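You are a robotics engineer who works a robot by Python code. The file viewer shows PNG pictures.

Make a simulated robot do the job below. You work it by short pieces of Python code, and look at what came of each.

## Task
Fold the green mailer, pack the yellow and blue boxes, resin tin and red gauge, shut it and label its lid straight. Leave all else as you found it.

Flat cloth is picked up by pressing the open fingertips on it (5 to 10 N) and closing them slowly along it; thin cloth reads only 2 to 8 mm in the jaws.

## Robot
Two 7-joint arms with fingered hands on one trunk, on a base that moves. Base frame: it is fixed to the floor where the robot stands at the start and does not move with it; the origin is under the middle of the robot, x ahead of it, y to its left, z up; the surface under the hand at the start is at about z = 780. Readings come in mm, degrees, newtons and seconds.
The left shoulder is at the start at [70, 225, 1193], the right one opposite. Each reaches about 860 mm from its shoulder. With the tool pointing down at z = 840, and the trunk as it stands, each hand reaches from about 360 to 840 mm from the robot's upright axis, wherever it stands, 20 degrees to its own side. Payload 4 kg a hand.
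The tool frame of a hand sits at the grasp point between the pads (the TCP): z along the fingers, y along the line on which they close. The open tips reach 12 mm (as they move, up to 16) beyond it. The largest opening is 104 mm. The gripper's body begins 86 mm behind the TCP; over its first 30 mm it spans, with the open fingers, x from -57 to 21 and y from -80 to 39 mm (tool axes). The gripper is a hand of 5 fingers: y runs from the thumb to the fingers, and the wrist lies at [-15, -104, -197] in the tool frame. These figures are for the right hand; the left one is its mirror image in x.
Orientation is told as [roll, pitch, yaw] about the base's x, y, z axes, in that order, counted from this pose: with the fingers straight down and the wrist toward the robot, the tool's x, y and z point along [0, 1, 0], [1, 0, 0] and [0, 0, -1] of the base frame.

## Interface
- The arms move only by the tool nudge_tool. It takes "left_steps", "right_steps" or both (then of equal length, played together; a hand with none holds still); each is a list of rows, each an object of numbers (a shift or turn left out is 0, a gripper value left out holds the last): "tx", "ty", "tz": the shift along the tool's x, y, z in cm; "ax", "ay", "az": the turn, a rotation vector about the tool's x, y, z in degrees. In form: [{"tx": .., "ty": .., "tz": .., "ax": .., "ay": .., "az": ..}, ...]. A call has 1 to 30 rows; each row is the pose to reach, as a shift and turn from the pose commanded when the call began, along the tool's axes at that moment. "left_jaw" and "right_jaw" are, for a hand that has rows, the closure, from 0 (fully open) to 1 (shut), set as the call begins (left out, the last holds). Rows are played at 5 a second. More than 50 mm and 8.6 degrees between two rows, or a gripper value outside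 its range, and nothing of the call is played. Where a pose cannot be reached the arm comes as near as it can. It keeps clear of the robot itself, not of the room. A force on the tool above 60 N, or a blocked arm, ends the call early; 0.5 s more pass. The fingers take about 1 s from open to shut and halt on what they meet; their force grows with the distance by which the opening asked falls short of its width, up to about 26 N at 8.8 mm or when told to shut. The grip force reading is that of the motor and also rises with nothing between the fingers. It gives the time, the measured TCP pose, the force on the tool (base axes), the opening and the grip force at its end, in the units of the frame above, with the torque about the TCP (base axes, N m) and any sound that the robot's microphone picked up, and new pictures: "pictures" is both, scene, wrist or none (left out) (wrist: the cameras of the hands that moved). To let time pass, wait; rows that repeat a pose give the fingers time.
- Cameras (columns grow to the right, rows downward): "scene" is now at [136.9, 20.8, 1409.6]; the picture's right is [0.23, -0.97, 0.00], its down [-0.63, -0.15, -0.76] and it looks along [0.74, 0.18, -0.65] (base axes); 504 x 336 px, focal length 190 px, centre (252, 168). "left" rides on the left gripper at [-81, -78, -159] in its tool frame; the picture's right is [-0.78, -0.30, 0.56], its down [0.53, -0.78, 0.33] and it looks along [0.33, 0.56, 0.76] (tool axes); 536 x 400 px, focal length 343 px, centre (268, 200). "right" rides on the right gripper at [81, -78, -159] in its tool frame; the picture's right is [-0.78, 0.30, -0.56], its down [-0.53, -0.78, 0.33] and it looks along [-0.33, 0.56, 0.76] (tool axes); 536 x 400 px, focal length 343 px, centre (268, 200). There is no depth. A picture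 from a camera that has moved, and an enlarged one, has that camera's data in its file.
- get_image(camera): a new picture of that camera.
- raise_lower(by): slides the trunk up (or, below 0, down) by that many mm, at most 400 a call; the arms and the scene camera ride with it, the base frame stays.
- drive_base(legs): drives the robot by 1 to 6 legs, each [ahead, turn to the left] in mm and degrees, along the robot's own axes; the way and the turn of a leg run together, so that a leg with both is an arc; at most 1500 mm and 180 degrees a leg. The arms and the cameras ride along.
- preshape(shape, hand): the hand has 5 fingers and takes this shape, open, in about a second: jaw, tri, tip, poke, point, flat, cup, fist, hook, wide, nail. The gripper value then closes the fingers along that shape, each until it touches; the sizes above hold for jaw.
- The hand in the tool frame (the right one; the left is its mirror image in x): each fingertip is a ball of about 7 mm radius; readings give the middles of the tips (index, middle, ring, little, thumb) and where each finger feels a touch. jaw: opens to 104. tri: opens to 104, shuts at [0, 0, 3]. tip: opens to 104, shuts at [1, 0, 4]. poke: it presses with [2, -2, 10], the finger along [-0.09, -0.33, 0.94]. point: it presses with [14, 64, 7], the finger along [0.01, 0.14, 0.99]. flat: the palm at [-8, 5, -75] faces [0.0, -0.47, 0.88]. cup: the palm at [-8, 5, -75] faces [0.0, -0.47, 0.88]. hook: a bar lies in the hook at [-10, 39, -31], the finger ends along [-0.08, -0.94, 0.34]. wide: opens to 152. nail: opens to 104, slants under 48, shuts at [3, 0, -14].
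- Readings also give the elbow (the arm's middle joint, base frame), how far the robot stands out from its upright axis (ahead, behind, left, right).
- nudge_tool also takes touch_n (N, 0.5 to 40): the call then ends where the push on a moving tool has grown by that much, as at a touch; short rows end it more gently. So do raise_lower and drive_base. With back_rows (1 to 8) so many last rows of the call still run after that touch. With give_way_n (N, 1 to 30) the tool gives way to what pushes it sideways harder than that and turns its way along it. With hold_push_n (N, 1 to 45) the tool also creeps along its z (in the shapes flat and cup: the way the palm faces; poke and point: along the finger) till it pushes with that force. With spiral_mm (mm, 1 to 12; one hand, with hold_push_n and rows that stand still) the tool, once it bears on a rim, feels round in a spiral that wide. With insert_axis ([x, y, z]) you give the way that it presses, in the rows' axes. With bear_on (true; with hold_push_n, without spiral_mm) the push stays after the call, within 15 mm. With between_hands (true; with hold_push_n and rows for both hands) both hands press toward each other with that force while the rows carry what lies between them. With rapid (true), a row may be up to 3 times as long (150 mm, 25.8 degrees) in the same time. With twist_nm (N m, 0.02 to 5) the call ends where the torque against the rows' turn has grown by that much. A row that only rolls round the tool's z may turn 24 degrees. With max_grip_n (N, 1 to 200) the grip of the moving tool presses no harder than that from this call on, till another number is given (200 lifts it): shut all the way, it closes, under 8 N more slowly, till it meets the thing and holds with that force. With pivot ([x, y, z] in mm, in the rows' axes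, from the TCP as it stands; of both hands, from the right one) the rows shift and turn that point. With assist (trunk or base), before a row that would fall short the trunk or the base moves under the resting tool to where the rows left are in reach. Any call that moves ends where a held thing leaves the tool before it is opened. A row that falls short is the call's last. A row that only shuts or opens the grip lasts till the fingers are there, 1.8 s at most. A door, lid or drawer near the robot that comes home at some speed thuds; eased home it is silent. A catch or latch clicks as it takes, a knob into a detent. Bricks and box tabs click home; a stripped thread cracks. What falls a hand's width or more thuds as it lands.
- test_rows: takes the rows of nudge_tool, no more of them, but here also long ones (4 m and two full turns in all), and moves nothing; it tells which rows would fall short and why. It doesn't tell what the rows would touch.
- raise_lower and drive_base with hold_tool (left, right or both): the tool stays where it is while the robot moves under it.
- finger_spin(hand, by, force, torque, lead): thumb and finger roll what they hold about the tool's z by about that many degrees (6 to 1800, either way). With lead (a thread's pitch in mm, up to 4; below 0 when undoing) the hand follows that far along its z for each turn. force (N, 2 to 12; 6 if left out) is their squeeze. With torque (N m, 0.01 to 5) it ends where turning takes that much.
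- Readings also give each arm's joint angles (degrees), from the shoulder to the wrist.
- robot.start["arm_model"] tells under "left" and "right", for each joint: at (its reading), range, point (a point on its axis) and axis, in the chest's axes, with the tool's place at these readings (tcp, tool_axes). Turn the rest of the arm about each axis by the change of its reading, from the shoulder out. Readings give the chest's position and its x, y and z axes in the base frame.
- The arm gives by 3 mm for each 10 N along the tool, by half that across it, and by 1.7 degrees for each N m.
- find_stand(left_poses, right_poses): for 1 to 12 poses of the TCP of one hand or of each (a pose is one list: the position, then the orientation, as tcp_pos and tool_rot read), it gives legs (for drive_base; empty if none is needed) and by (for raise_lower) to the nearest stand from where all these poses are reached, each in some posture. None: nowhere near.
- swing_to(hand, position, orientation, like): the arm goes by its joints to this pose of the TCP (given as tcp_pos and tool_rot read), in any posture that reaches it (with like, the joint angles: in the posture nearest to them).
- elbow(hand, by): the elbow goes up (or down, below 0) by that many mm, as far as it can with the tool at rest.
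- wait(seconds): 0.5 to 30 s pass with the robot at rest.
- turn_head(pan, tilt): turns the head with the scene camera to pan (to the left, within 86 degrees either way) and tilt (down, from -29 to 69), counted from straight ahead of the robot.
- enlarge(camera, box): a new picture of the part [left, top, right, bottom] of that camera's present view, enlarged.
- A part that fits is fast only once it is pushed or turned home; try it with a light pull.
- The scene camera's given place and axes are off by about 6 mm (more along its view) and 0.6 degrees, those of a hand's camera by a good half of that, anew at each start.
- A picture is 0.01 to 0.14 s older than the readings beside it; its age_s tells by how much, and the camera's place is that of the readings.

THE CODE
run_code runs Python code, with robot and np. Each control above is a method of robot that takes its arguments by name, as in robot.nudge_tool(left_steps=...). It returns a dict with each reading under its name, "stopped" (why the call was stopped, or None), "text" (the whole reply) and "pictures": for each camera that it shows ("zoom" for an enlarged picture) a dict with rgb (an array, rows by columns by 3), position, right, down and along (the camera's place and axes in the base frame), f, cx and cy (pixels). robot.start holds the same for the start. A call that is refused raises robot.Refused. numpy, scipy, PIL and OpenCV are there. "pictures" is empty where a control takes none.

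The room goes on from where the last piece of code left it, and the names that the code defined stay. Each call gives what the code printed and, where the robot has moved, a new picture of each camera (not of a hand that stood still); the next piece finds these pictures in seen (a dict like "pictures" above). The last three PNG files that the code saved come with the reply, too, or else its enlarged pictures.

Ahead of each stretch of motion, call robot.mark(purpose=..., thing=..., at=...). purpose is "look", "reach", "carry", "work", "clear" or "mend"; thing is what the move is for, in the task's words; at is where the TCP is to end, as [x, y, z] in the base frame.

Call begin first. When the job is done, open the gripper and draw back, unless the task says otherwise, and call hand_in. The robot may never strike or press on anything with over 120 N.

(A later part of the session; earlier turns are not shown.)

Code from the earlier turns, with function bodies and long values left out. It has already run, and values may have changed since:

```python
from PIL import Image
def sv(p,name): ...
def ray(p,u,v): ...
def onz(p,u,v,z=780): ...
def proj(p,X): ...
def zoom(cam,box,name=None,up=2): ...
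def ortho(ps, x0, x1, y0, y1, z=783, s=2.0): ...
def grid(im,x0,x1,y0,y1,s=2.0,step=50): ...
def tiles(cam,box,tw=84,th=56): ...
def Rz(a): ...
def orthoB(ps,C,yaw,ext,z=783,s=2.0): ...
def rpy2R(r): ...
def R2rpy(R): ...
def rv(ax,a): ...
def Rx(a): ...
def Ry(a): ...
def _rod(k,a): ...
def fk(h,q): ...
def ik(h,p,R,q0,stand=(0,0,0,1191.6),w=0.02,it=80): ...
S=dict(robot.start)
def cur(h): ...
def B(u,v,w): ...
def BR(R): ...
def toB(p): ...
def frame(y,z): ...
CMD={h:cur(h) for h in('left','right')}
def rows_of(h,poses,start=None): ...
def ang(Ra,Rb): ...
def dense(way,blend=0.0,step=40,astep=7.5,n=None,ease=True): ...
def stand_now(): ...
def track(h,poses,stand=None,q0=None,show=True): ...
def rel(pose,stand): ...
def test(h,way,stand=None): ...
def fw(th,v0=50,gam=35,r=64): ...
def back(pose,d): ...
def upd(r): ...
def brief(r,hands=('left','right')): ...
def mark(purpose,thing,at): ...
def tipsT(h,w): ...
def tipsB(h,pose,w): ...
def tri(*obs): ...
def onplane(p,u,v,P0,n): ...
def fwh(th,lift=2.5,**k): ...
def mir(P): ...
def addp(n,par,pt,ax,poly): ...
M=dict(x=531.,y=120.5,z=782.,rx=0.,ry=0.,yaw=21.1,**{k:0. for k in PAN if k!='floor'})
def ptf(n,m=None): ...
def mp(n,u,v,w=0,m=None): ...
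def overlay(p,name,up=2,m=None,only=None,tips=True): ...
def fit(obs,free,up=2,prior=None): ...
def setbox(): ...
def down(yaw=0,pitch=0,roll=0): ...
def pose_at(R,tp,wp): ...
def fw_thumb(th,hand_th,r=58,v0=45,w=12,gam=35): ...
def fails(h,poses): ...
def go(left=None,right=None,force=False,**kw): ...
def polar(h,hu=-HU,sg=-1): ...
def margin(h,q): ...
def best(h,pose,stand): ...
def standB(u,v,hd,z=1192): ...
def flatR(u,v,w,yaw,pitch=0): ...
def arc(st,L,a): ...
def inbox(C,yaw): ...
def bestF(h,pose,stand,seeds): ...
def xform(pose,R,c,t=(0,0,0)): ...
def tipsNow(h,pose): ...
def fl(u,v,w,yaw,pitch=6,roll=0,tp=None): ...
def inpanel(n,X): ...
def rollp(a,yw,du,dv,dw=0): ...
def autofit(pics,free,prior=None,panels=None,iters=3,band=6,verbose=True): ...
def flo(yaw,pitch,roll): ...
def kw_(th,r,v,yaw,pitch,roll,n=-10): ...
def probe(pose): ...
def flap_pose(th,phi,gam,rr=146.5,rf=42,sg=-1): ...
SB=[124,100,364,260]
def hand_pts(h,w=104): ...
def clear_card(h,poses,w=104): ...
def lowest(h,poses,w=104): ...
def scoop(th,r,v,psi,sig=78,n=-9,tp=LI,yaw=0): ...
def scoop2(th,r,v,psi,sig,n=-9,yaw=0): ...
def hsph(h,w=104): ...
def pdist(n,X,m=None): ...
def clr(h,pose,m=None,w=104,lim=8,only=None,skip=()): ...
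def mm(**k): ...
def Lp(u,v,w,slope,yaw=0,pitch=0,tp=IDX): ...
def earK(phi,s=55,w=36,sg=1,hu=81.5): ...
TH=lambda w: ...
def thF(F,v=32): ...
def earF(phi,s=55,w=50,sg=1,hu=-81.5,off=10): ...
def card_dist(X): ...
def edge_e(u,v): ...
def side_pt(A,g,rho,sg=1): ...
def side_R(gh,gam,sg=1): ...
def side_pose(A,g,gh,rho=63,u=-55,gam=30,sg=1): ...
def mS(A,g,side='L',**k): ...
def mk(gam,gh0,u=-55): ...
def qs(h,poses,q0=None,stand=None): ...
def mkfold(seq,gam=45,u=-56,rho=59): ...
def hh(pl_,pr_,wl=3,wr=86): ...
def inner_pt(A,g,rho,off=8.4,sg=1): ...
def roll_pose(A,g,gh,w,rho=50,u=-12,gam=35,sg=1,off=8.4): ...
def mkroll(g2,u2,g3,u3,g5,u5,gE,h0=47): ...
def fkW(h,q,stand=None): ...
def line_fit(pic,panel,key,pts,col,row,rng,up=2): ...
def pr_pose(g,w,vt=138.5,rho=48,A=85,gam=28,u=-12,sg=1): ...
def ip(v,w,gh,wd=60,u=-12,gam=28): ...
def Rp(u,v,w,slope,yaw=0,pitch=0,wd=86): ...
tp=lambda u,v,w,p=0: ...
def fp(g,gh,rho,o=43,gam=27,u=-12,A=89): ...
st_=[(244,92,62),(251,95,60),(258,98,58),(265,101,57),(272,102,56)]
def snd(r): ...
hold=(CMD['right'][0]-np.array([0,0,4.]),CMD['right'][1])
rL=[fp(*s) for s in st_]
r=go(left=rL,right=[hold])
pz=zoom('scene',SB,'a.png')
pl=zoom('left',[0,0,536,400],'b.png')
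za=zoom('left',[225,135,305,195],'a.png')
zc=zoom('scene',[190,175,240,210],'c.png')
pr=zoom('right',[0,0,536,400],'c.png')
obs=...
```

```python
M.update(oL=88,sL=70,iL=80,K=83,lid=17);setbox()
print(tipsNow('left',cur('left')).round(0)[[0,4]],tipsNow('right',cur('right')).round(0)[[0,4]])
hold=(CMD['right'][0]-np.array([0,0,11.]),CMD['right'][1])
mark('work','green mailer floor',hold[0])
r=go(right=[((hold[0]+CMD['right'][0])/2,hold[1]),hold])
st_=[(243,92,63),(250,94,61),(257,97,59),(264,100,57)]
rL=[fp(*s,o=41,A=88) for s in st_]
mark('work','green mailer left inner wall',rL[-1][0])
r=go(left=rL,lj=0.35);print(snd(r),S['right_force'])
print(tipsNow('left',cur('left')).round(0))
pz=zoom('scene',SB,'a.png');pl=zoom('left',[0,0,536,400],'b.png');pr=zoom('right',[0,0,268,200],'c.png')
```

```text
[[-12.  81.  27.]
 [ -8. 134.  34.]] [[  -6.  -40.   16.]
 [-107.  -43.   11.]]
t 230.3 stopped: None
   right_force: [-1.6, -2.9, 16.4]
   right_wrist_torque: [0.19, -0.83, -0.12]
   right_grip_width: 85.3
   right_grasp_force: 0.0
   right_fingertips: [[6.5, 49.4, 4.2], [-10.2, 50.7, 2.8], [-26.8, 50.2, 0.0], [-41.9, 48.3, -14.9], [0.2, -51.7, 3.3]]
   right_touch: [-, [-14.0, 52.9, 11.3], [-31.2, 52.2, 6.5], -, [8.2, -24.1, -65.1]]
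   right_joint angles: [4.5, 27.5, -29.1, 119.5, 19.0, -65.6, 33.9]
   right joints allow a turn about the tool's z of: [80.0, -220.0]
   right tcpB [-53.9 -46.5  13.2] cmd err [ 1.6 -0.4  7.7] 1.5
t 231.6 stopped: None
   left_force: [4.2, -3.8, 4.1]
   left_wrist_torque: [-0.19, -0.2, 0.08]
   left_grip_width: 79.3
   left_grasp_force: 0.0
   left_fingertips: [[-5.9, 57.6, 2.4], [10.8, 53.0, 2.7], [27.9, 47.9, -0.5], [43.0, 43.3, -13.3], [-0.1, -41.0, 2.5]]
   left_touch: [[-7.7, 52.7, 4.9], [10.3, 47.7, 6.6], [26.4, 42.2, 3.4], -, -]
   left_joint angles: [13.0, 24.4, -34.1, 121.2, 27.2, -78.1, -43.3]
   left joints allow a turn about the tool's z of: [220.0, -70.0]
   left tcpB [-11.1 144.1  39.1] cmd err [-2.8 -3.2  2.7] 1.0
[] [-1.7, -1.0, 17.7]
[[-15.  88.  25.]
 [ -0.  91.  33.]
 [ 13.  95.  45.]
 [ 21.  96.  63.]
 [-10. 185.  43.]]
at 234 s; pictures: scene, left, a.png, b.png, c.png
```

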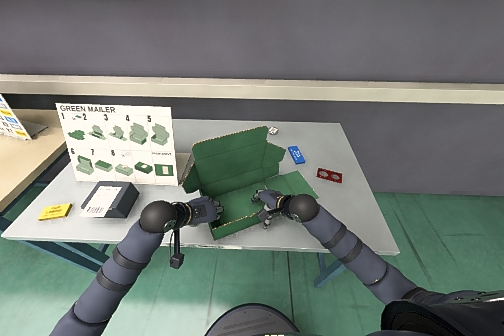

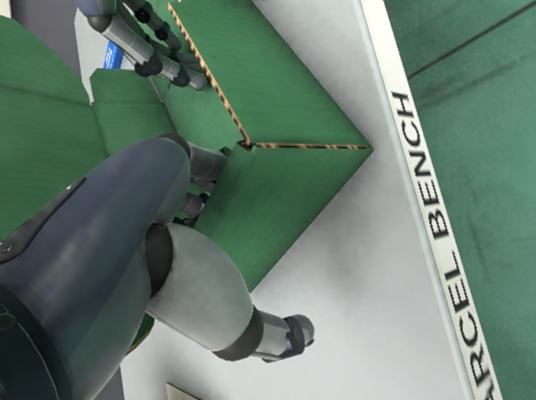

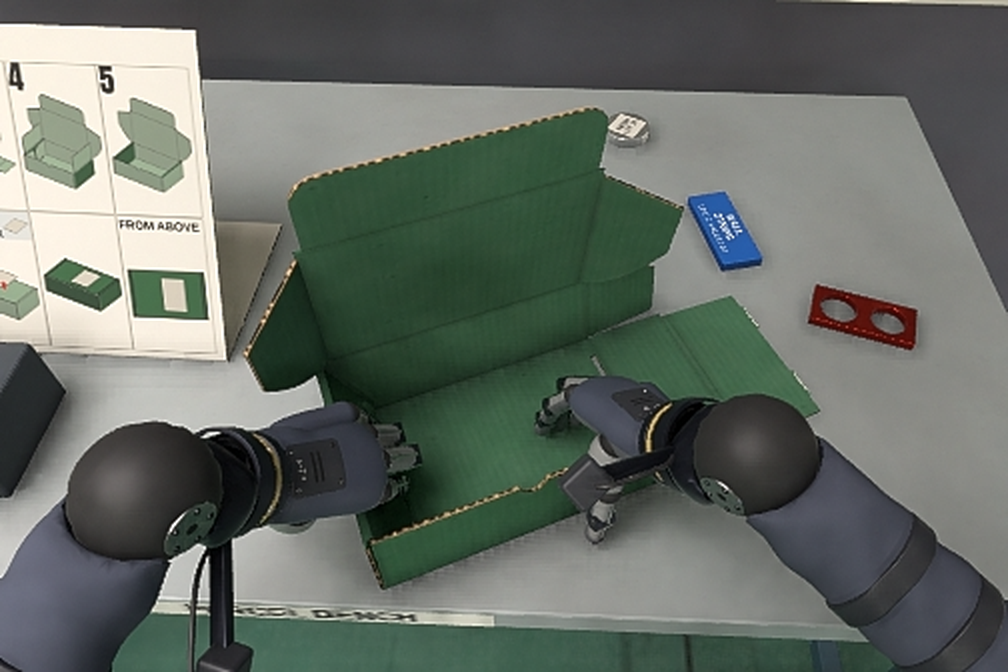

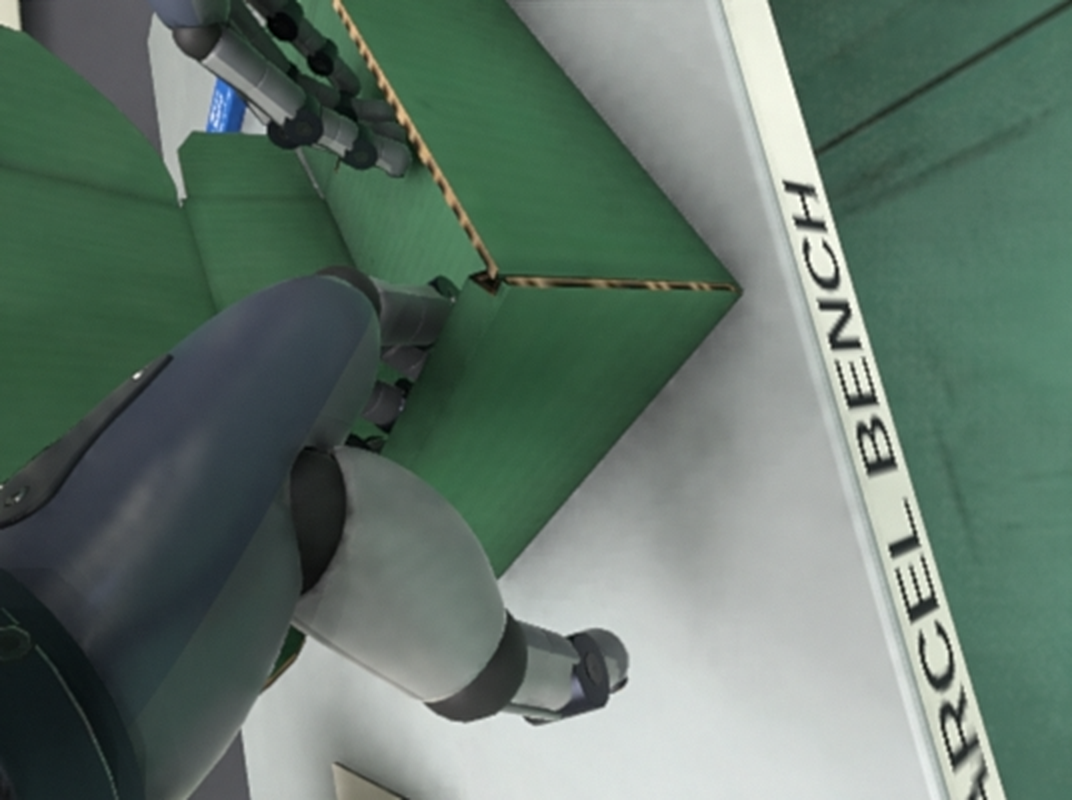

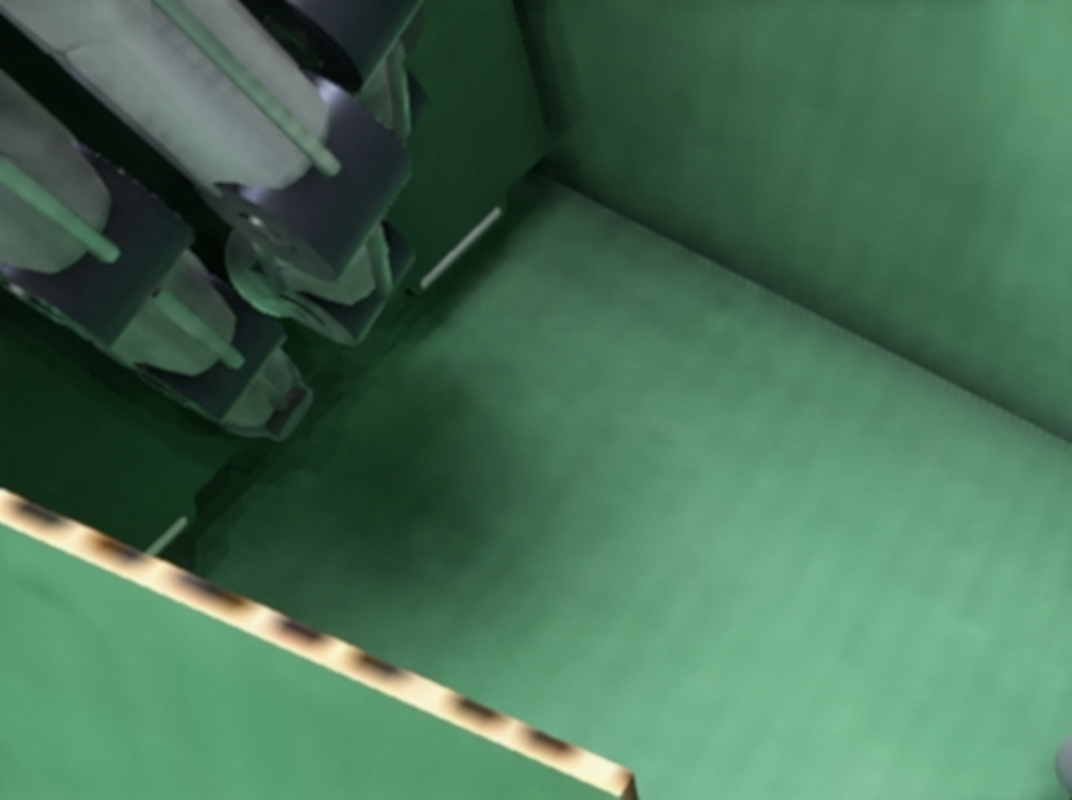

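```python
def fq(v,w,gh,o=55,gam=25,u=-13): return pose_at(side_R(gh,gam),[-6,o,3],B(u,v,w))
rL=[fq(92,24,101),fq(97,25,104),fq(103,26,107),fq(109,27,109)]
for p in rL: print(toB(p[0]).round(0),clr('left',p,mS(88,268),w=96,lim=8,only=('sL','oL','floor')))
r=go(left=rL,lj=1);print(snd(r),S['right_force'])
print(tipsNow('left',cur('left')).round(0))
pz=zoom('scene',SB,'a.png');pl=zoom('left',[0,0,536,400],'b.png');pr=zoom('right',[0,0,268,200],'c.png')
```

```text
[ -9. 145.  40.] 
[ -9. 149.  43.] 
[ -9. 154.  47.] 
[ -9. 159.  50.] sL:I2 6(-36,228)
t 237.2 stopped: None
   left_force: [5.7, -8.5, -1.7]
   left_wrist_torque: [-0.08, -0.05, -0.14]
   left_grip_width: 72.8
   left_grasp_force: 0.0
   left_fingertips: [[-5.3, 60.3, 2.4], [11.9, 56.1, 4.5], [27.2, 48.5, 0.7], [43.4, 32.9, -12.4], [-0.1, -30.1, 2.9]]
   left_touch: [[-6.9, 56.1, 3.9], [10.7, 52.6, 6.7], [25.3, 44.5, 3.1], [42.4, 29.4, -9.8], -]
   left_joint angles: [19.1, 22.7, -37.5, 120.6, 25.7, -90.7, -41.2]
   left joints allow a turn about the tool's z of: [210.0, -100.0]
   left tcpB [-11.2 155.3  51.2] cmd err [-2.4 -4.   1.3] 1.0
[] [-2.8, 2.4, 15.8]
[[-15.  99.  28.]
 [  1. 102.  35.]
 [ 13. 106.  46.]
 [ 23. 115.  69.]
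 [-10. 185.  58.]]
at 239 s; pictures: scene, right, left, a.png, b.png, c.png
```

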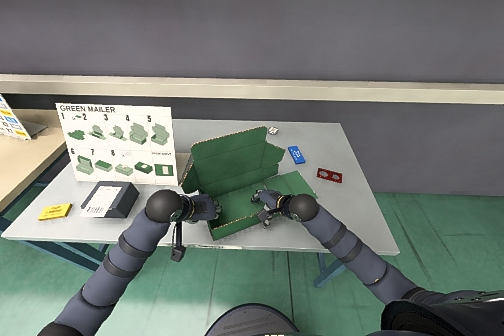

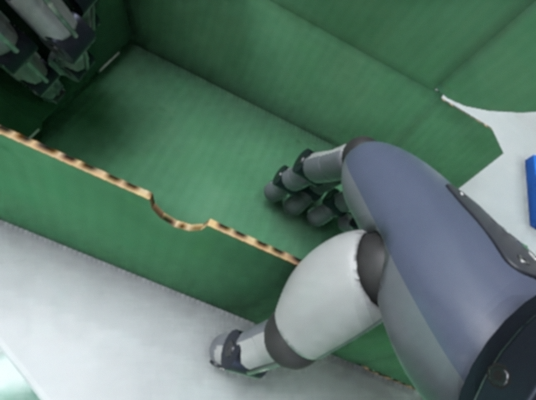

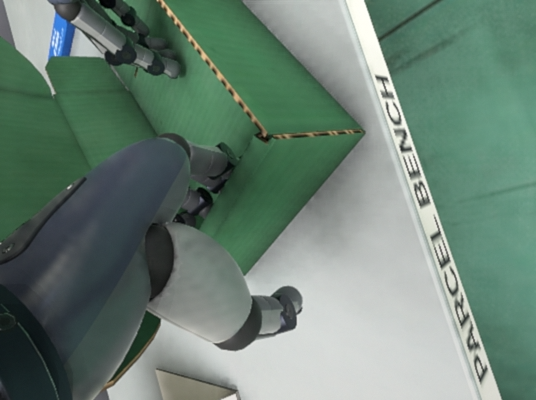

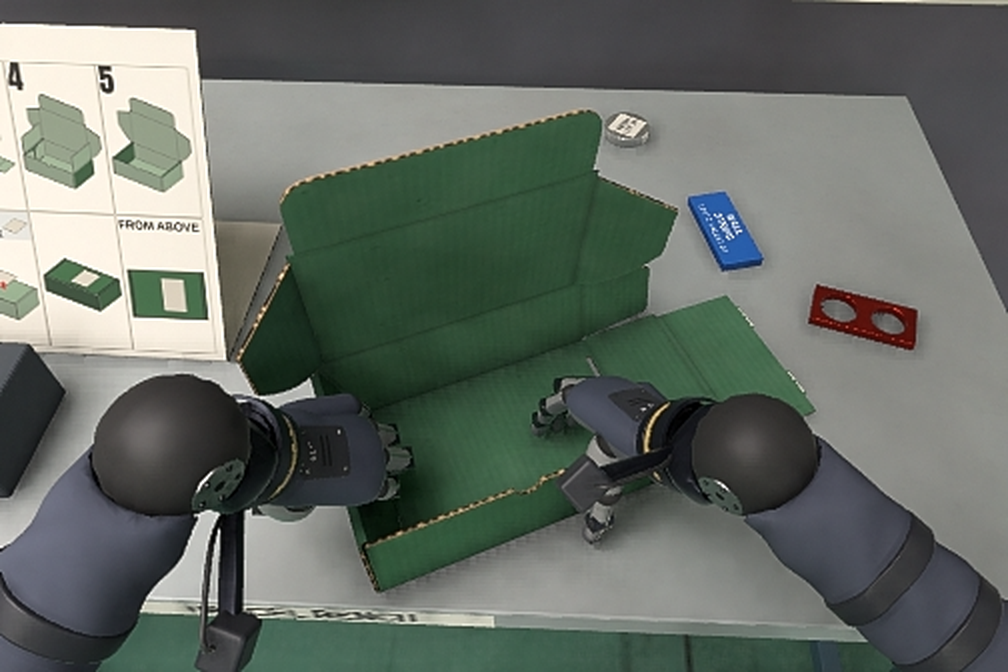

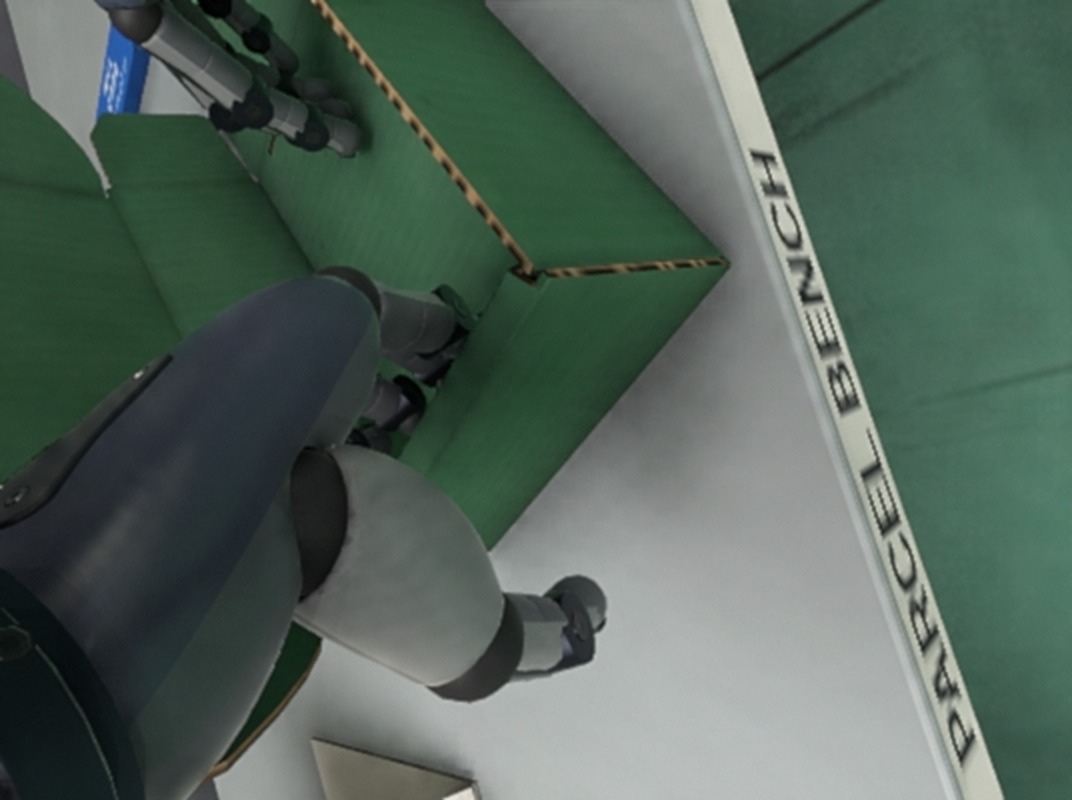

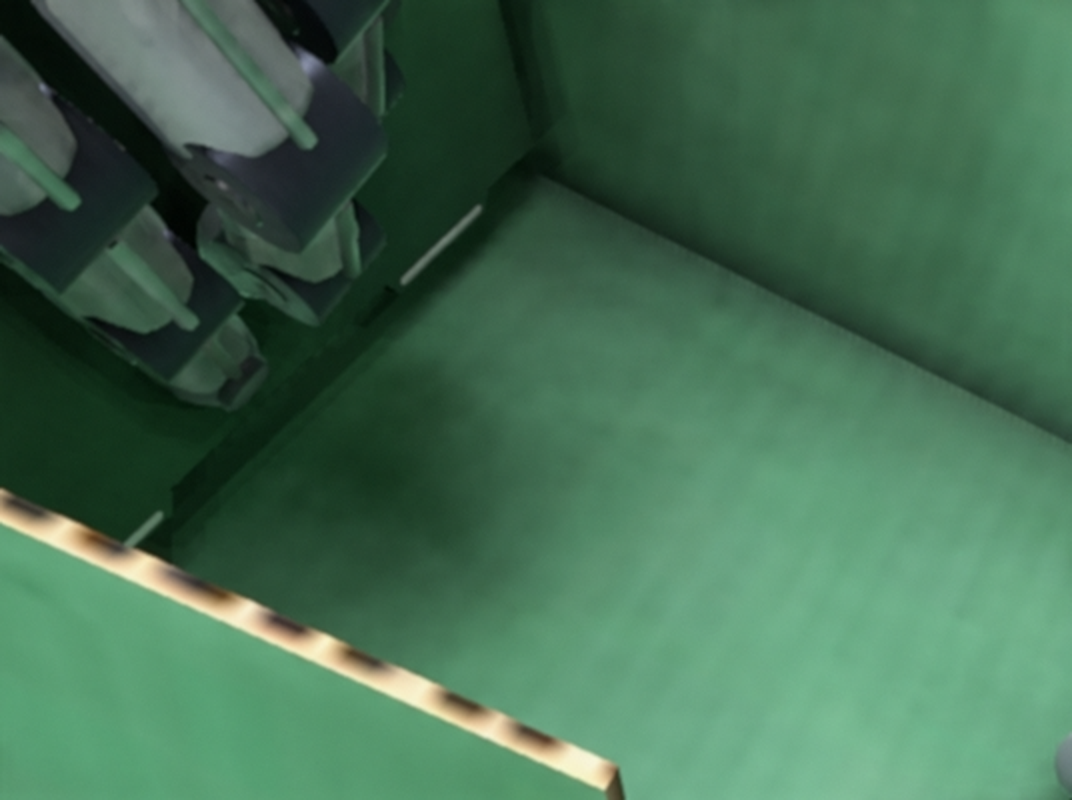

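```python
za=zoom('left',[230,110,310,170],'a.png');zb=zoom('scene',[185,175,245,245],'b.png');zc=zoom('right',[60,0,200,105],'c.png')
im=np.array(Image.open('c.png')).astype(float);Image.fromarray(np.clip((im/255)**0.6*300,0,255).astype(np.uint8)).save('c.png')
im=np.array(Image.open('b.png')).astype(float);Image.fromarray(np.clip((im/255)**0.6*270,0,255).astype(np.uint8)).save('b.png')
prf=zoom('right',[0,0,536,400])
autofit([pz,prf],['x','y','yaw','K','lid','dL','dR','F','eKR'],band=10);autofit([pz,prf],['x','y','yaw','rx','z','K','lid','dL','dR','F','eKR'],band=5)
```

```text
{'x': 533.2, 'y': 170.1, 'yaw': 37.6, 'K': 83.6, 'lid': 17.2, 'dL': 45.4, 'dR': 30.8, 'F': 71.4, 'eKR': -5.5} n 225 med res 0.89
{'x': 532.5, 'y': 169.8, 'yaw': 37.7, 'rx': 0.2, 'z': 782.4, 'K': 82.4, 'lid': 18.9, 'dL': 44.9, 'dR': 31.9, 'F': 70.8, 'eKR': -4.9} n 213 med res 0.64
at 244 s; pictures: a.png, c.png, b.png
```

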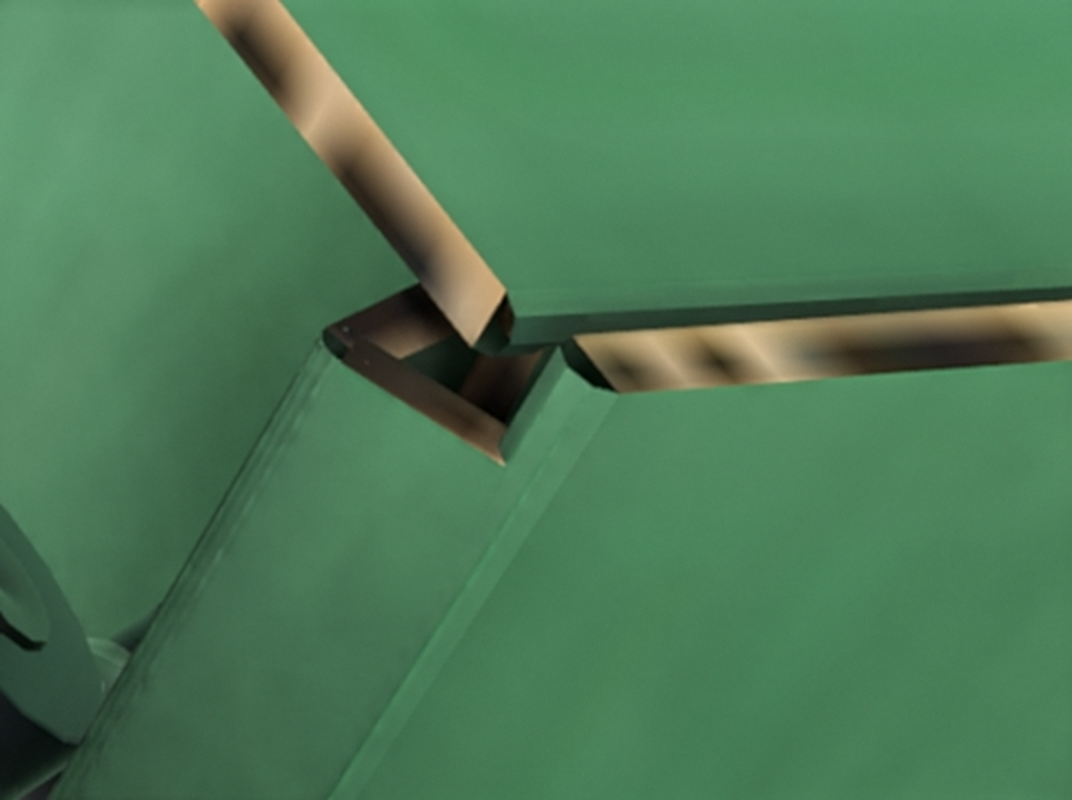

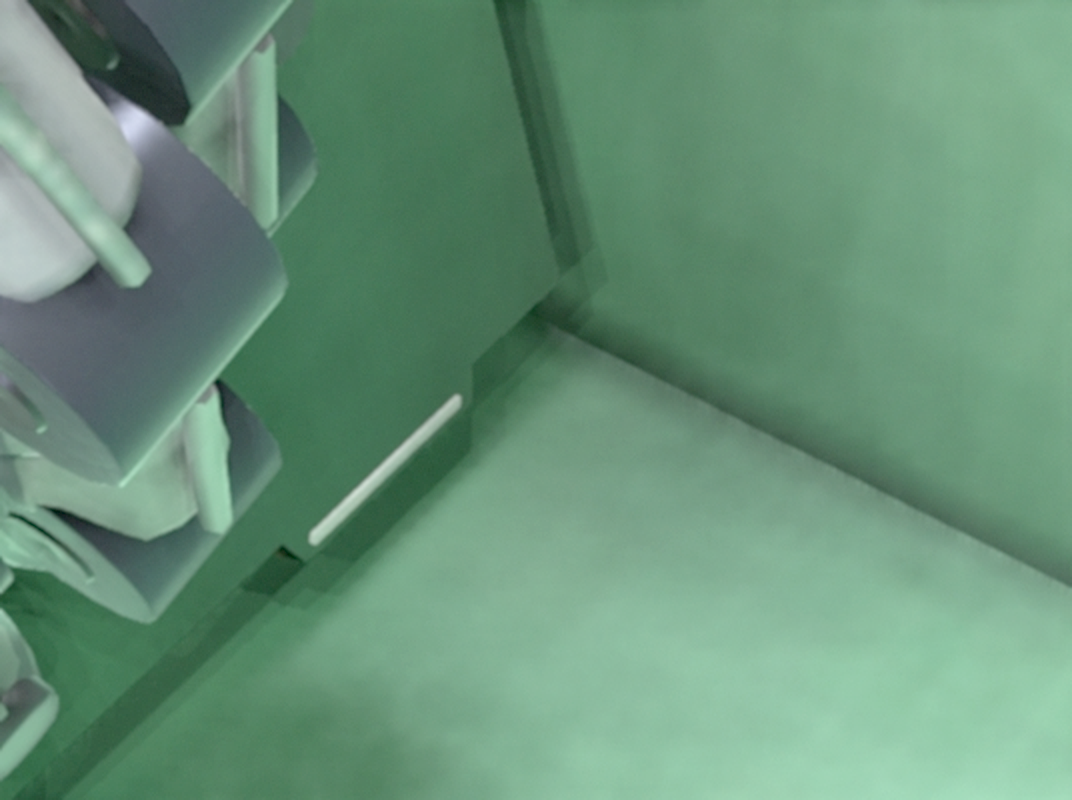

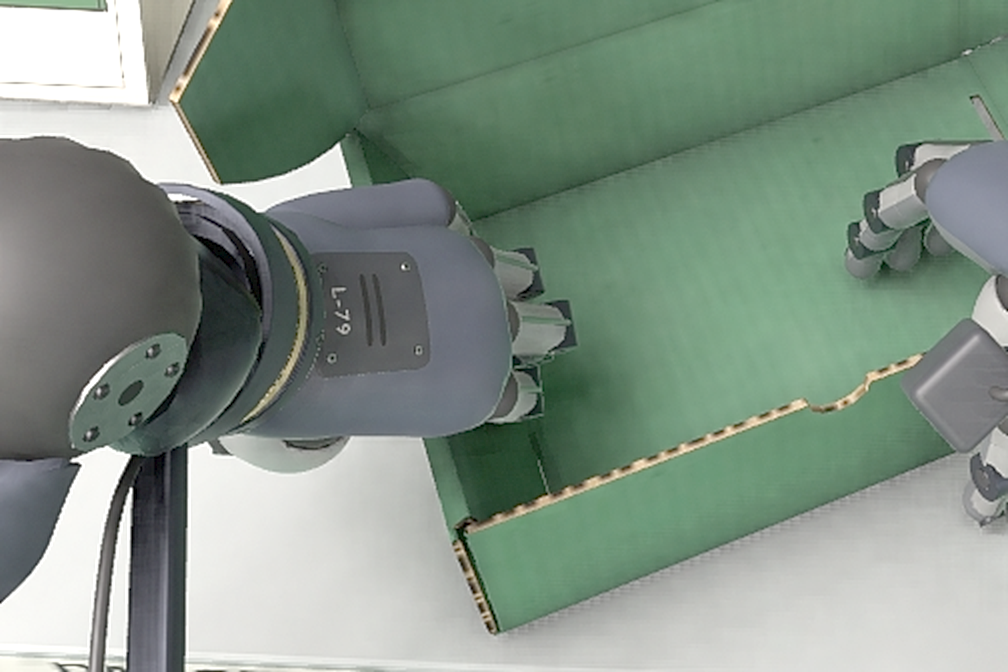

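```python
M.update(rx=0,z=782,F=90,oL=87)
obs=[(pz,'oL',(-83,126,0),379,591),(pz,'F',(-158.5,123.5,0),366,547),(pz,'iR',(76,-285,0),726,296),(pz,'iR',(-76,-285,0),816,412),(pz,'lid',(318,115.5,0),290,257),(pz,'lid',(318,-115.5,0),597,171),(pz,'floor',(81.5,-123.5,0),583,341),(pz,'eKR',(140,-200,0),649,266),(pz,'eKR',(87,-199,0),649,312),
(pl,'oL',(-83,203.5,0),545,274),(pl,'oL',(-83,126,0),728,263),(pl,'F',(-158.5,123.5,0),532,270),
(prf,'K',(158.5,-115.5,0),876,180),(prf,'eKR',(140,-200,0),1004,303),(prf,'F',(-158.5,11,0),304,386),(prf,'F',(-158.5,-11,0),420,443)]
fit(obs,['x','y','yaw','oL','F','K','lid','eKR']);setbox()
print(toB(cur('left')[0]),tipsNow('right',cur('right')).round(0)[[0,4]])
r0=CMD['right']
wayK=[r0,(r0[0]+np.array([0,0,55.]),r0[1]),tp(-100,-60,104,-4),Rp(30,-170,104,58,4,4),Rp(70,-228,86,42,8,10),Rp(112,-220,66,34,11,16),Rp(106,-160,56,31,12,20),Rp(100,-134,54,30,12,22)]
aK=dense(wayK,step=42,blend=0.5)
pK=[Rp(99,-133,47,30,12,24),Rp(97,-133,42,30,12,24),Rp(91,-133,41,30,12,24),Rp(85,-133,41,30,12,24)]
for p in aK: print(tipsB('right',p,86)[[0,4]].round(0).tolist(),clr('right',p,w=86,lim=10))
for p,K in zip(pK,(83,83,88,90)): print(tipsB('right',p,86)[[0,3,4]].round(0).tolist(),clr('right',p,mm(K=K),w=86,lim=12))
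print(fails('right',aK+pK),len(aK));o,w=qs('right',aK+pK);print(o.round()[::3],w)
print('gauge',toB([775,-145,790]),'blue',toB([802,-3,790]),toB([821,-42,790]))
```

```text
{'x': 533.9, 'y': 169.1, 'yaw': 37.5, 'oL': 91.3, 'F': 90.6, 'K': 81.1, 'lid': 20.8, 'eKR': -5.0} res mm [1.8 0.4 2.  1.  1.6 1.1 1.2 2.1 3.1 0.3 3.5 2.5 4.  3.4 1.4 1. ]
[ -9.8 150.8  51.2] [[  -3.  -43.   14.]
 [-104.  -46.    6.]]
[[-4.0, -45.0, 26.0], [-105.0, -48.0, 21.0]] 
[[-4.0, -47.0, 64.0], [-104.0, -50.0, 61.0]] 
[[1.0, -58.0, 93.0], [-99.0, -64.0, 97.0]] 
[[10.0, -91.0, 100.0], [-90.0, -99.0, 101.0]] 
[[19.0, -128.0, 102.0], [-80.0, -138.0, 98.0]] 
[[29.0, -163.0, 103.0], [-70.0, -176.0, 94.0]] dR:I2 8(228,-200)
[[44.0, -189.0, 98.0], [-55.0, -204.0, 85.0]] 
[[59.0, -212.0, 91.0], [-38.0, -229.0, 73.0]] 
[[79.0, -225.0, 82.0], [-17.0, -245.0, 59.0]] 
[[104.0, -220.0, 70.0], [11.0, -241.0, 40.0]] 
[[109.0, -191.0, 61.0], [18.0, -214.0, 26.0]] eKR:I 4(144,-192)
[[104.0, -153.0, 56.0], [15.0, -176.0, 16.0]] eKR:I1 -4(151,-178) oR:T 6(14,-175) table:T 9
[[100.0, -134.0, 54.0], [12.0, -157.0, 12.0]] K:I 6(136,-134) eKR:M2 -11(144,-192) oR:T 2(11,-156) table:T 5
[[99.0, -133.0, 47.0], [121.0, -169.0, 16.0], [12.0, -155.0, 2.0]] K:I 7(128,-133) eKR:I2 -12(147,-175) oR:T -8(12,-155) sR:T2 10(9,-191) table:T -5
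[[97.0, -133.0, 42.0], [119.0, -169.0, 11.0], [10.0, -155.0, -3.0]] K:I 6(123,-133) eKR:M2 -10(131,-191) oR:T1 -8(9,-162) sR:T2 6(7,-191) iR:P1 8(50,-263) table:T -10
[[91.0, -133.0, 41.0], [113.0, -169.0, 10.0], [4.0, -155.0, -4.0]] K:I 4(121,-133) eKR:M2 -12(129,-191) oR:T1 -9(2,-169) sR:T2 6(1,-197) iR:P1 7(44,-263) table:T -11
[[85.0, -133.0, 41.0], [107.0, -169.0, 10.0], [-2.0, -155.0, -4.0]] K:I 2(121,-133) eKR:M2 -11(126,-182) oR:T1 -9(-3,-169) sR:T2 6(-4,-197) iR:P1 7(38,-263) table:T -11
None 13
[[  6.  27. -29. 120.  21. -69.  34.]
 [ 16.  32. -19. 120.  44. -79.  28.]
 [ 15.  37.  -5.  94.  80. -67.  -3.]
 [ 36.  26.  -6.  44.  99. -80. -40.]
 [ 30.  19.  -4.  47. 102. -78. -46.]
 [ 29.  18.  -3.  45. 103. -79. -51.]] 0.18232670755283376
gauge [   0.4 -396.     9.4] blue [ 108.2 -299.7    9.4] [  99.5 -342.2    9.4]
at 247 s; pictures: scene, right
```

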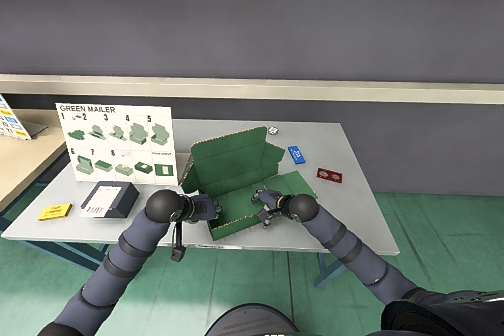

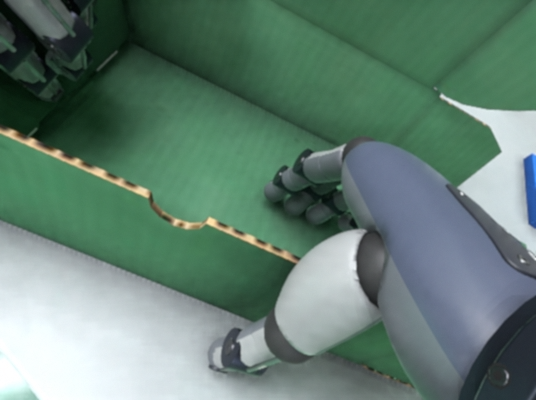

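```python
def lowP(h,p,w):
    N,P,Rr=hsph(h,w);X=p[0]+P@p[1].T;k=[i for i,n in enumerate(N) if n[0] in 'Pc'];z=X[k,2]-Rr[k]-780.6;i=k[int(np.argmin(z))];return round(z.min()),toB(X[i]).round(0).tolist()
wayK=[r0,(r0[0]+np.array([0,0,55.]),r0[1]),tp(-100,-60,104,-4),Rp(24,-170,100,60,4,4),Rp(66,-228,86,46,8,10),Rp(112,-220,66,39,10,15),Rp(107,-160,55,37,10,19),Rp(100,-134,52,36,10,21)]
aK=dense(wayK,step=42,blend=0.5)
pK=[Rp(99,-133,46,36,10,23),Rp(97,-133,41,36,10,23),Rp(91,-133,40,36,10,23),Rp(85,-133,40,36,10,23)]
for p in aK[4:]+pK: print(tipsB('right',p,86)[[0,2,3,4]].round(0).tolist(),clr('right',p,w=86,lim=6),lowP('right',p,86))
print(fails('right',aK+pK))
rL=[fq(97,27,105,o=57),fq(87,30,99,o=57),fq(77,34,94,o=57),(B(-9,123.5,44),side_R(90,25))]
for p in rL: print(toB(p[0]).round(0))
```

```text
[[17.0, -137.0, 99.0], [19.0, -169.0, 87.0], [20.0, -189.0, 94.0], [-82.0, -148.0, 95.0]]  (148, [-15.0, -216.0, 164.0])
[[28.0, -173.0, 98.0], [32.0, -204.0, 83.0], [33.0, -224.0, 88.0], [-71.0, -187.0, 88.0]]  (138, [-5.0, -259.0, 154.0])
[[46.0, -201.0, 92.0], [52.0, -229.0, 74.0], [54.0, -250.0, 77.0], [-51.0, -217.0, 77.0]]  (121, [16.0, -294.0, 137.0])
[[68.0, -223.0, 85.0], [75.0, -249.0, 64.0], [78.0, -270.0, 64.0], [-29.0, -242.0, 64.0]]  (101, [40.0, -322.0, 117.0])
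[[99.0, -221.0, 71.0], [109.0, -244.0, 48.0], [113.0, -265.0, 47.0], [5.0, -242.0, 44.0]]  (75, [41.0, -345.0, 97.0])
[[110.0, -194.0, 61.0], [121.0, -215.0, 37.0], [125.0, -236.0, 35.0], [17.0, -214.0, 28.0]] eKR:I 4(144,-194) (55, [53.0, -320.0, 77.0])
[[105.0, -154.0, 54.0], [117.0, -175.0, 30.0], [122.0, -195.0, 28.0], [14.0, -174.0, 17.0]] eKR:I1 -5(152,-177) (42, [48.0, -281.0, 64.0])
[[100.0, -134.0, 52.0], [113.0, -154.0, 28.0], [118.0, -175.0, 25.0], [10.0, -154.0, 12.0]] eKR:I2 -10(154,-165) oR:T 2(10,-154) table:T 5 (36, [44.0, -261.0, 58.0])
[[99.0, -133.0, 46.0], [113.0, -153.0, 22.0], [118.0, -174.0, 19.0], [11.0, -153.0, 3.0]] K:I 6(128,-133) eKR:I2 -11(147,-165) oR:T -7(10,-152) table:T -4 (27, [43.0, -260.0, 49.0])
[[97.0, -133.0, 41.0], [111.0, -153.0, 17.0], [116.0, -174.0, 14.0], [9.0, -153.0, -2.0]] K:I 5(123,-132) eKR:M2 -11(133,-181) oR:T1 -9(7,-159) table:T -9 (22, [41.0, -260.0, 44.0])
[[91.0, -133.0, 40.0], [105.0, -153.0, 16.0], [110.0, -174.0, 13.0], [3.0, -153.0, -3.0]] K:I 2(121,-133) eKR:R2 -11(122,-195) oR:T1 -9(1,-159) table:T -10 (21, [35.0, -260.0, 43.0])
[[85.0, -133.0, 40.0], [99.0, -153.0, 16.0], [104.0, -174.0, 13.0], [-3.0, -153.0, -3.0]] K:I 1(120,-133) eKR:M1 -10(118,-157) oR:T1 -9(-4,-159) table:T -10 (21, [29.0, -260.0, 43.0])
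None
[ -9. 151.  47.]
[ -9. 142.  44.]
[ -9. 133.  43.]
[ -9. 124.  44.]
at 249 s; pictures: scene
```

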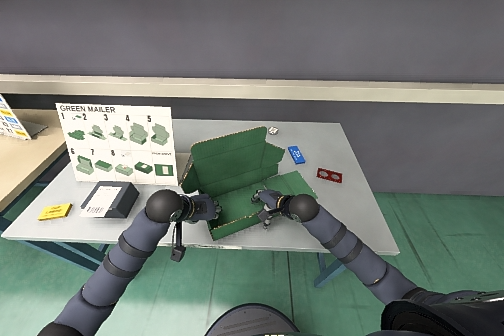

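```python
mark('mend','green mailer left side wall',rL[-1][0])
r=go(left=rL);print(snd(r),S['right_force'])
print(tipsNow('left',cur('left')).round(0))
pz=zoom('scene',SB,'a.png')
```

```text
t 250.8 stopped: None
   left_force: [0.9, -1.1, 0.9]
   left_wrist_torque: [-0.01, -0.07, 0.04]
   left_grip_width: 64.4
   left_grasp_force: 5.5
   left_fingertips: [[-6.1, 46.6, 5.1], [10.8, 49.1, 4.1], [27.7, 46.3, 0.2], [41.8, 46.1, -13.6], [0.3, -22.6, 1.7]]
   left_touch: [[-6.8, 42.3, 8.6], -, -, -, -]
   left_joint angles: [10.1, 23.8, -29.8, 120.7, 33.7, -71.6, -44.3]
   left joints allow a turn about the tool's z of: [230.0, -60.0]
   left tcpB [-10.5 123.9  44.2] cmd err [-1.5  0.4  0.2] 0.4
[] [-2.0, -0.5, 17.1]
[[-14.  77.  37.]
 [  1.  75.  45.]
 [ 15.  78.  56.]
 [ 22.  78.  74.]
 [ -9. 146.  43.]]
at 251 s; pictures: scene, left, a.png
```

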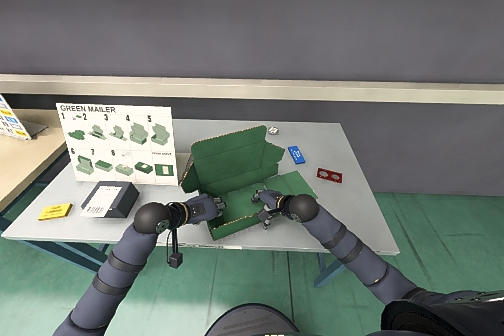

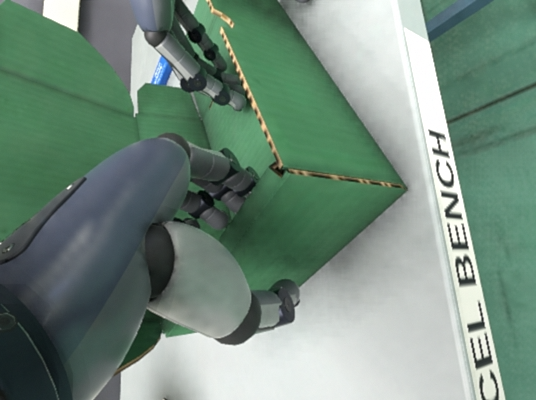

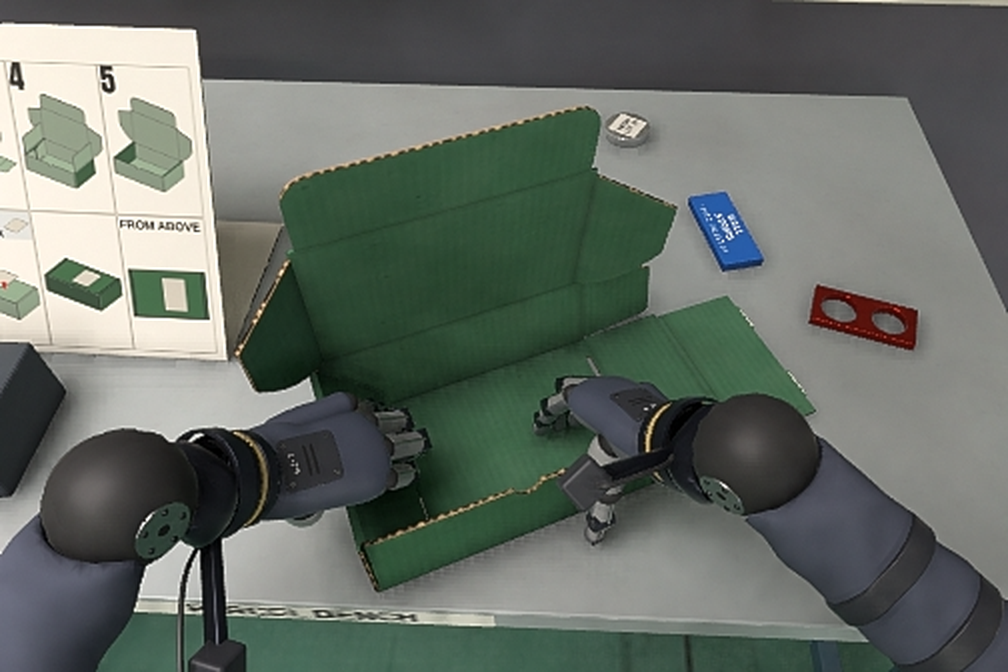

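```python
rL=[(B(-9,116,44),side_R(90,25)),(B(-9,113,44),side_R(90,25))]
mark('reach','green mailer rear wall',aK[-1][0])
r=go(left=rL,right=aK[:-2])
print(tipsNow('left',cur('left')).round(0)[[0,4]],tipsNow('right',cur('right')).round(0)[[0,4]])
pz=zoom('scene',SB,'a.png');pr=zoom('right',[0,0,536,400],'c.png')
autofit([pz,pr],['x','y','yaw','K','lid','dR','eKR'],band=8);overlay(pz,'a.png');overlay(pr,'c.png')
```

```text
t 255.5 stopped: None
   left_force: [0.7, 0.2, 0.1]
   left_wrist_torque: [-0.02, -0.01, 0.01]
   left_grip_width: 32.2
   left_grasp_force: 26.0
   left_fingertips: [[-5.5, 32.6, 3.6], [10.7, 29.6, 3.2], [27.6, 26.9, 0.0], [42.3, 41.5, -12.6], [-1.8, -3.2, 0.1]]
   left_touch: [[-6.7, 28.9, 5.3], [9.8, 24.8, 5.0], [25.7, 21.4, 2.3], -, [-0.3, 1.9, 0.6]]
   left_joint angles: [10.9, 22.2, -31.1, 120.3, 32.1, -72.2, -43.4]
   right_force: [-0.8, -0.1, 0.2]
   right_wrist_torque: [-0.02, -0.01, 0.02]
   right_grip_width: 87.6
   right_grasp_force: 0.0
   right_fingertips: [[6.5, 49.4, 4.2], [-10.9, 50.0, 4.1], [-28.4, 50.9, -1.0], [-41.9, 48.3, -14.9], [0.0, -52.2, 2.7]]
   right_joint angles: [31.1, 24.2, -3.3, 52.0, 95.1, -75.3, -38.0]
   left joints allow a turn about the tool's z of: [230.0, -60.0]
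   right joints allow a turn about the tool's z of: [150.0, -20.0]
   left tcpB [-10.3 113.6  45.4] cmd err [-1.3  0.6  1.4] 0.3
   right tcpB [  63.  -209.9   40.6] cmd err [-1.6 -2.2 -3.4] 0.9
[[-14.  81.  40.]
 [-12. 117.  45.]] [[ 108. -195.   57.]
 [  14. -216.   25.]]
{'x': 539.9, 'y': 157.8, 'yaw': 38.2, 'K': 81.7, 'lid': 19.2, 'dR': 38.2, 'eKR': -3.7} n 199 med res 0.71
at 255 s; pictures: scene, right, left, a.png, c.png
```

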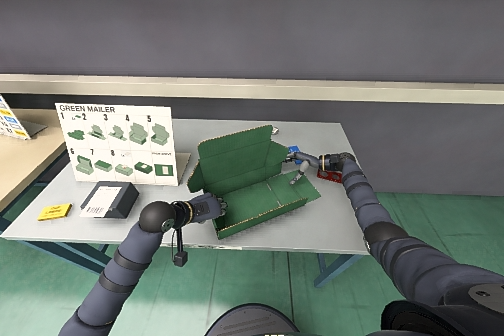

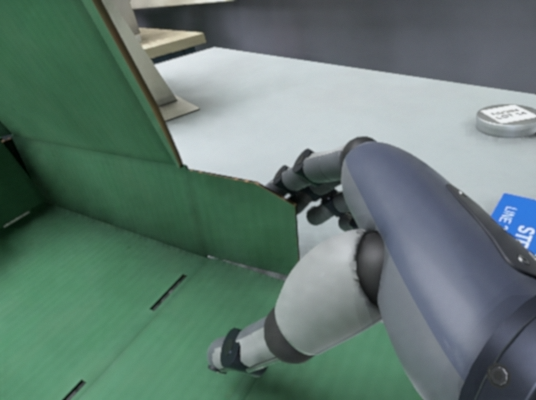

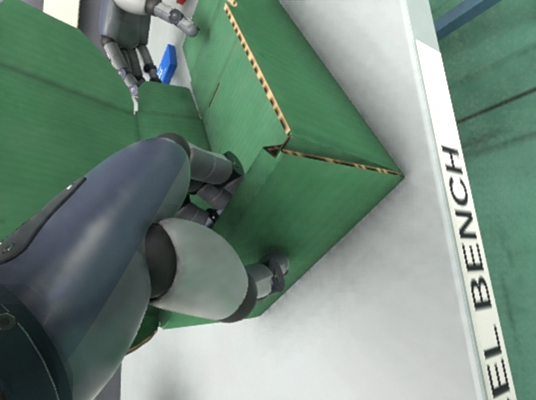

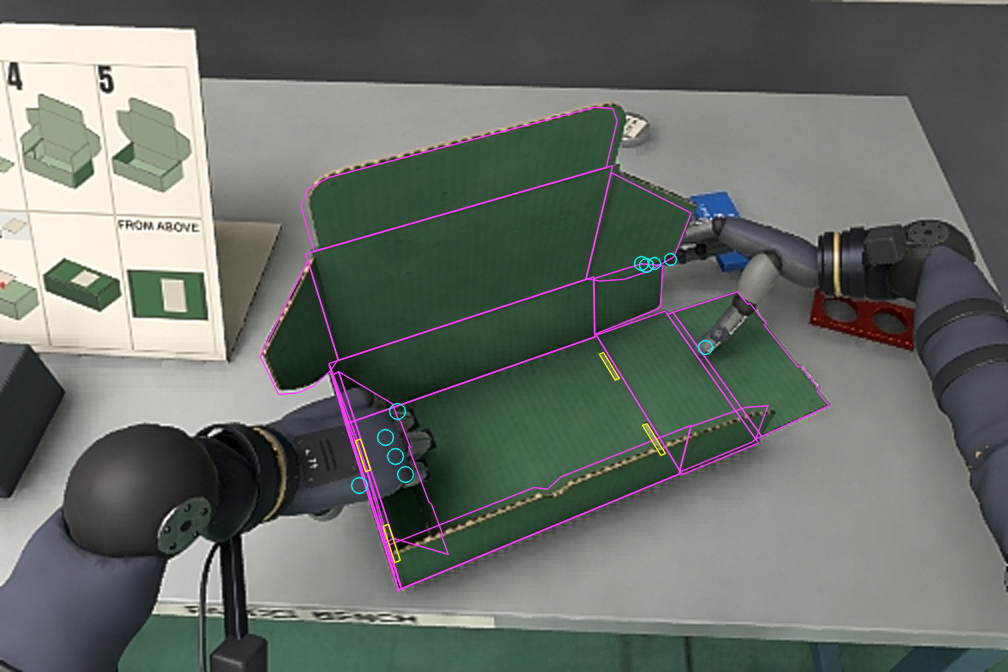

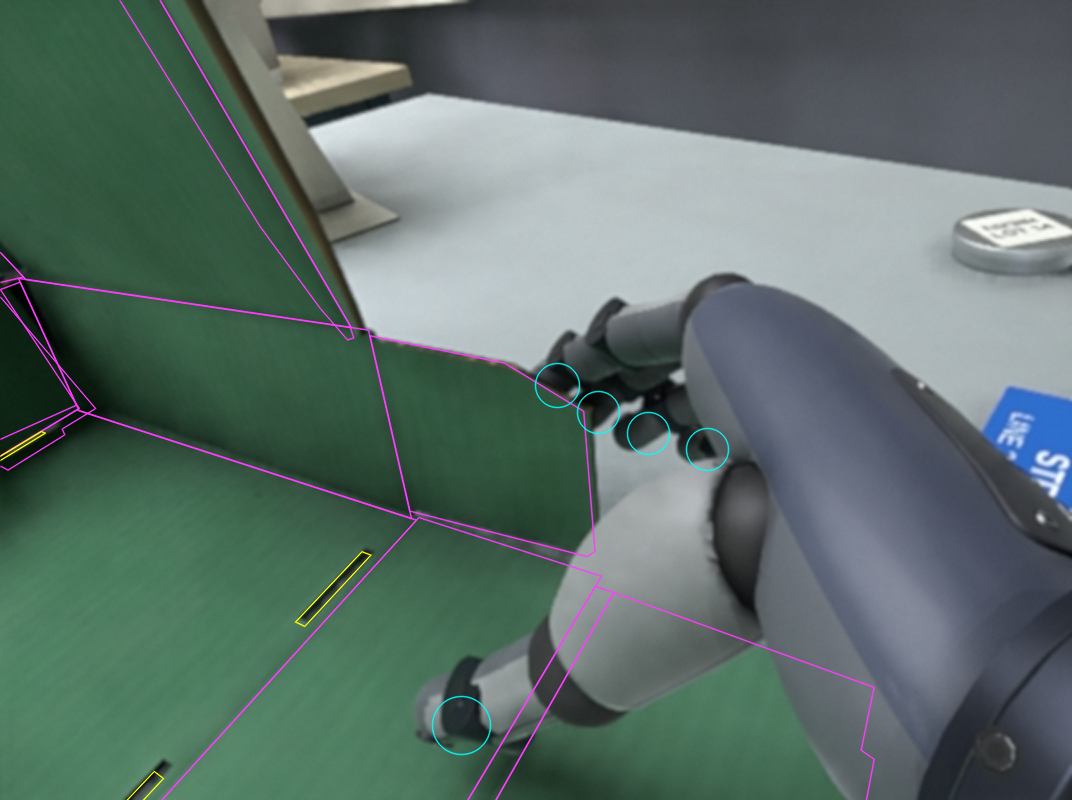

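```python
import inspect
setbox()
pS=zoom('scene',SB,'s.png')
pL=robot.get_image(camera='left')['pictures']['left']
pR=robot.get_image(camera='right')['pictures']['right']
for p,n in((pL,'l.png'),(pR,'r.png')):
    im=Image.fromarray(p['rgb']); im.resize((im.width*2,im.height*2),Image.LANCZOS).save(n)
for h in('left','right'):
    print(h,toB(cur(h)[0]).round(1),toB(CMD[h][0]).round(1)); print(tipsNow(h,cur(h)).round(1))
print(S.keys())
```

```text
left [ -6.5 126.4  45.4] [ -5.2 125.8  44. ]
[[-10.5  93.8  39.9]
 [  4.   96.6  47.1]
 [ 18.1  99.1  57.1]
 [ 25.8  84.5  74.8]
 [ -8.1 129.6  44.5]]
right [  62.4 -198.    40.6] [  64.  -195.8   44. ]
[[ 107.5 -183.5   56.6]
 [ 113.5 -193.5   43.6]
 [ 119.5 -207.5   33.6]
 [ 120.6 -226.9   31. ]
 [  13.  -203.7   24.7]]
dict_keys(['stopped', 'text', 't', 'left_tcp_pos', 'left_tool_rot', 'left_force', 'left_wrist_torque', 'left_grip_width', 'left_grasp_force', 'left_shape', 'left_fingertips', 'left_joint angles', 'left_elbow', 'right_tcp_pos', 'right_tool_rot', 'right_force', 'right_wrist_torque', 'right_grip_width', 'right_grasp_force', 'right_shape', 'right_fingertips', 'right_joint angles', 'right_elbow', 'trunk travel left (down, up)', 'robot x, y, heading', 'stands out', 'chest position', 'chest axes', 'head pan, tilt', 'pictures', 'arm_model', "left joints allow a turn about the tool's z of", 'left_mean force', 'left_touch', 'right_mean force', "right joints allow a turn about the tool's z of", 'right_still pressing with', 'right_touch', 'left hand out of reach, approached as far as the arm can', 'left_still pressing with', 'stopped in row 3 (left hand)'])
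at 255 s; pictures: s.png, l.png, r.png
```

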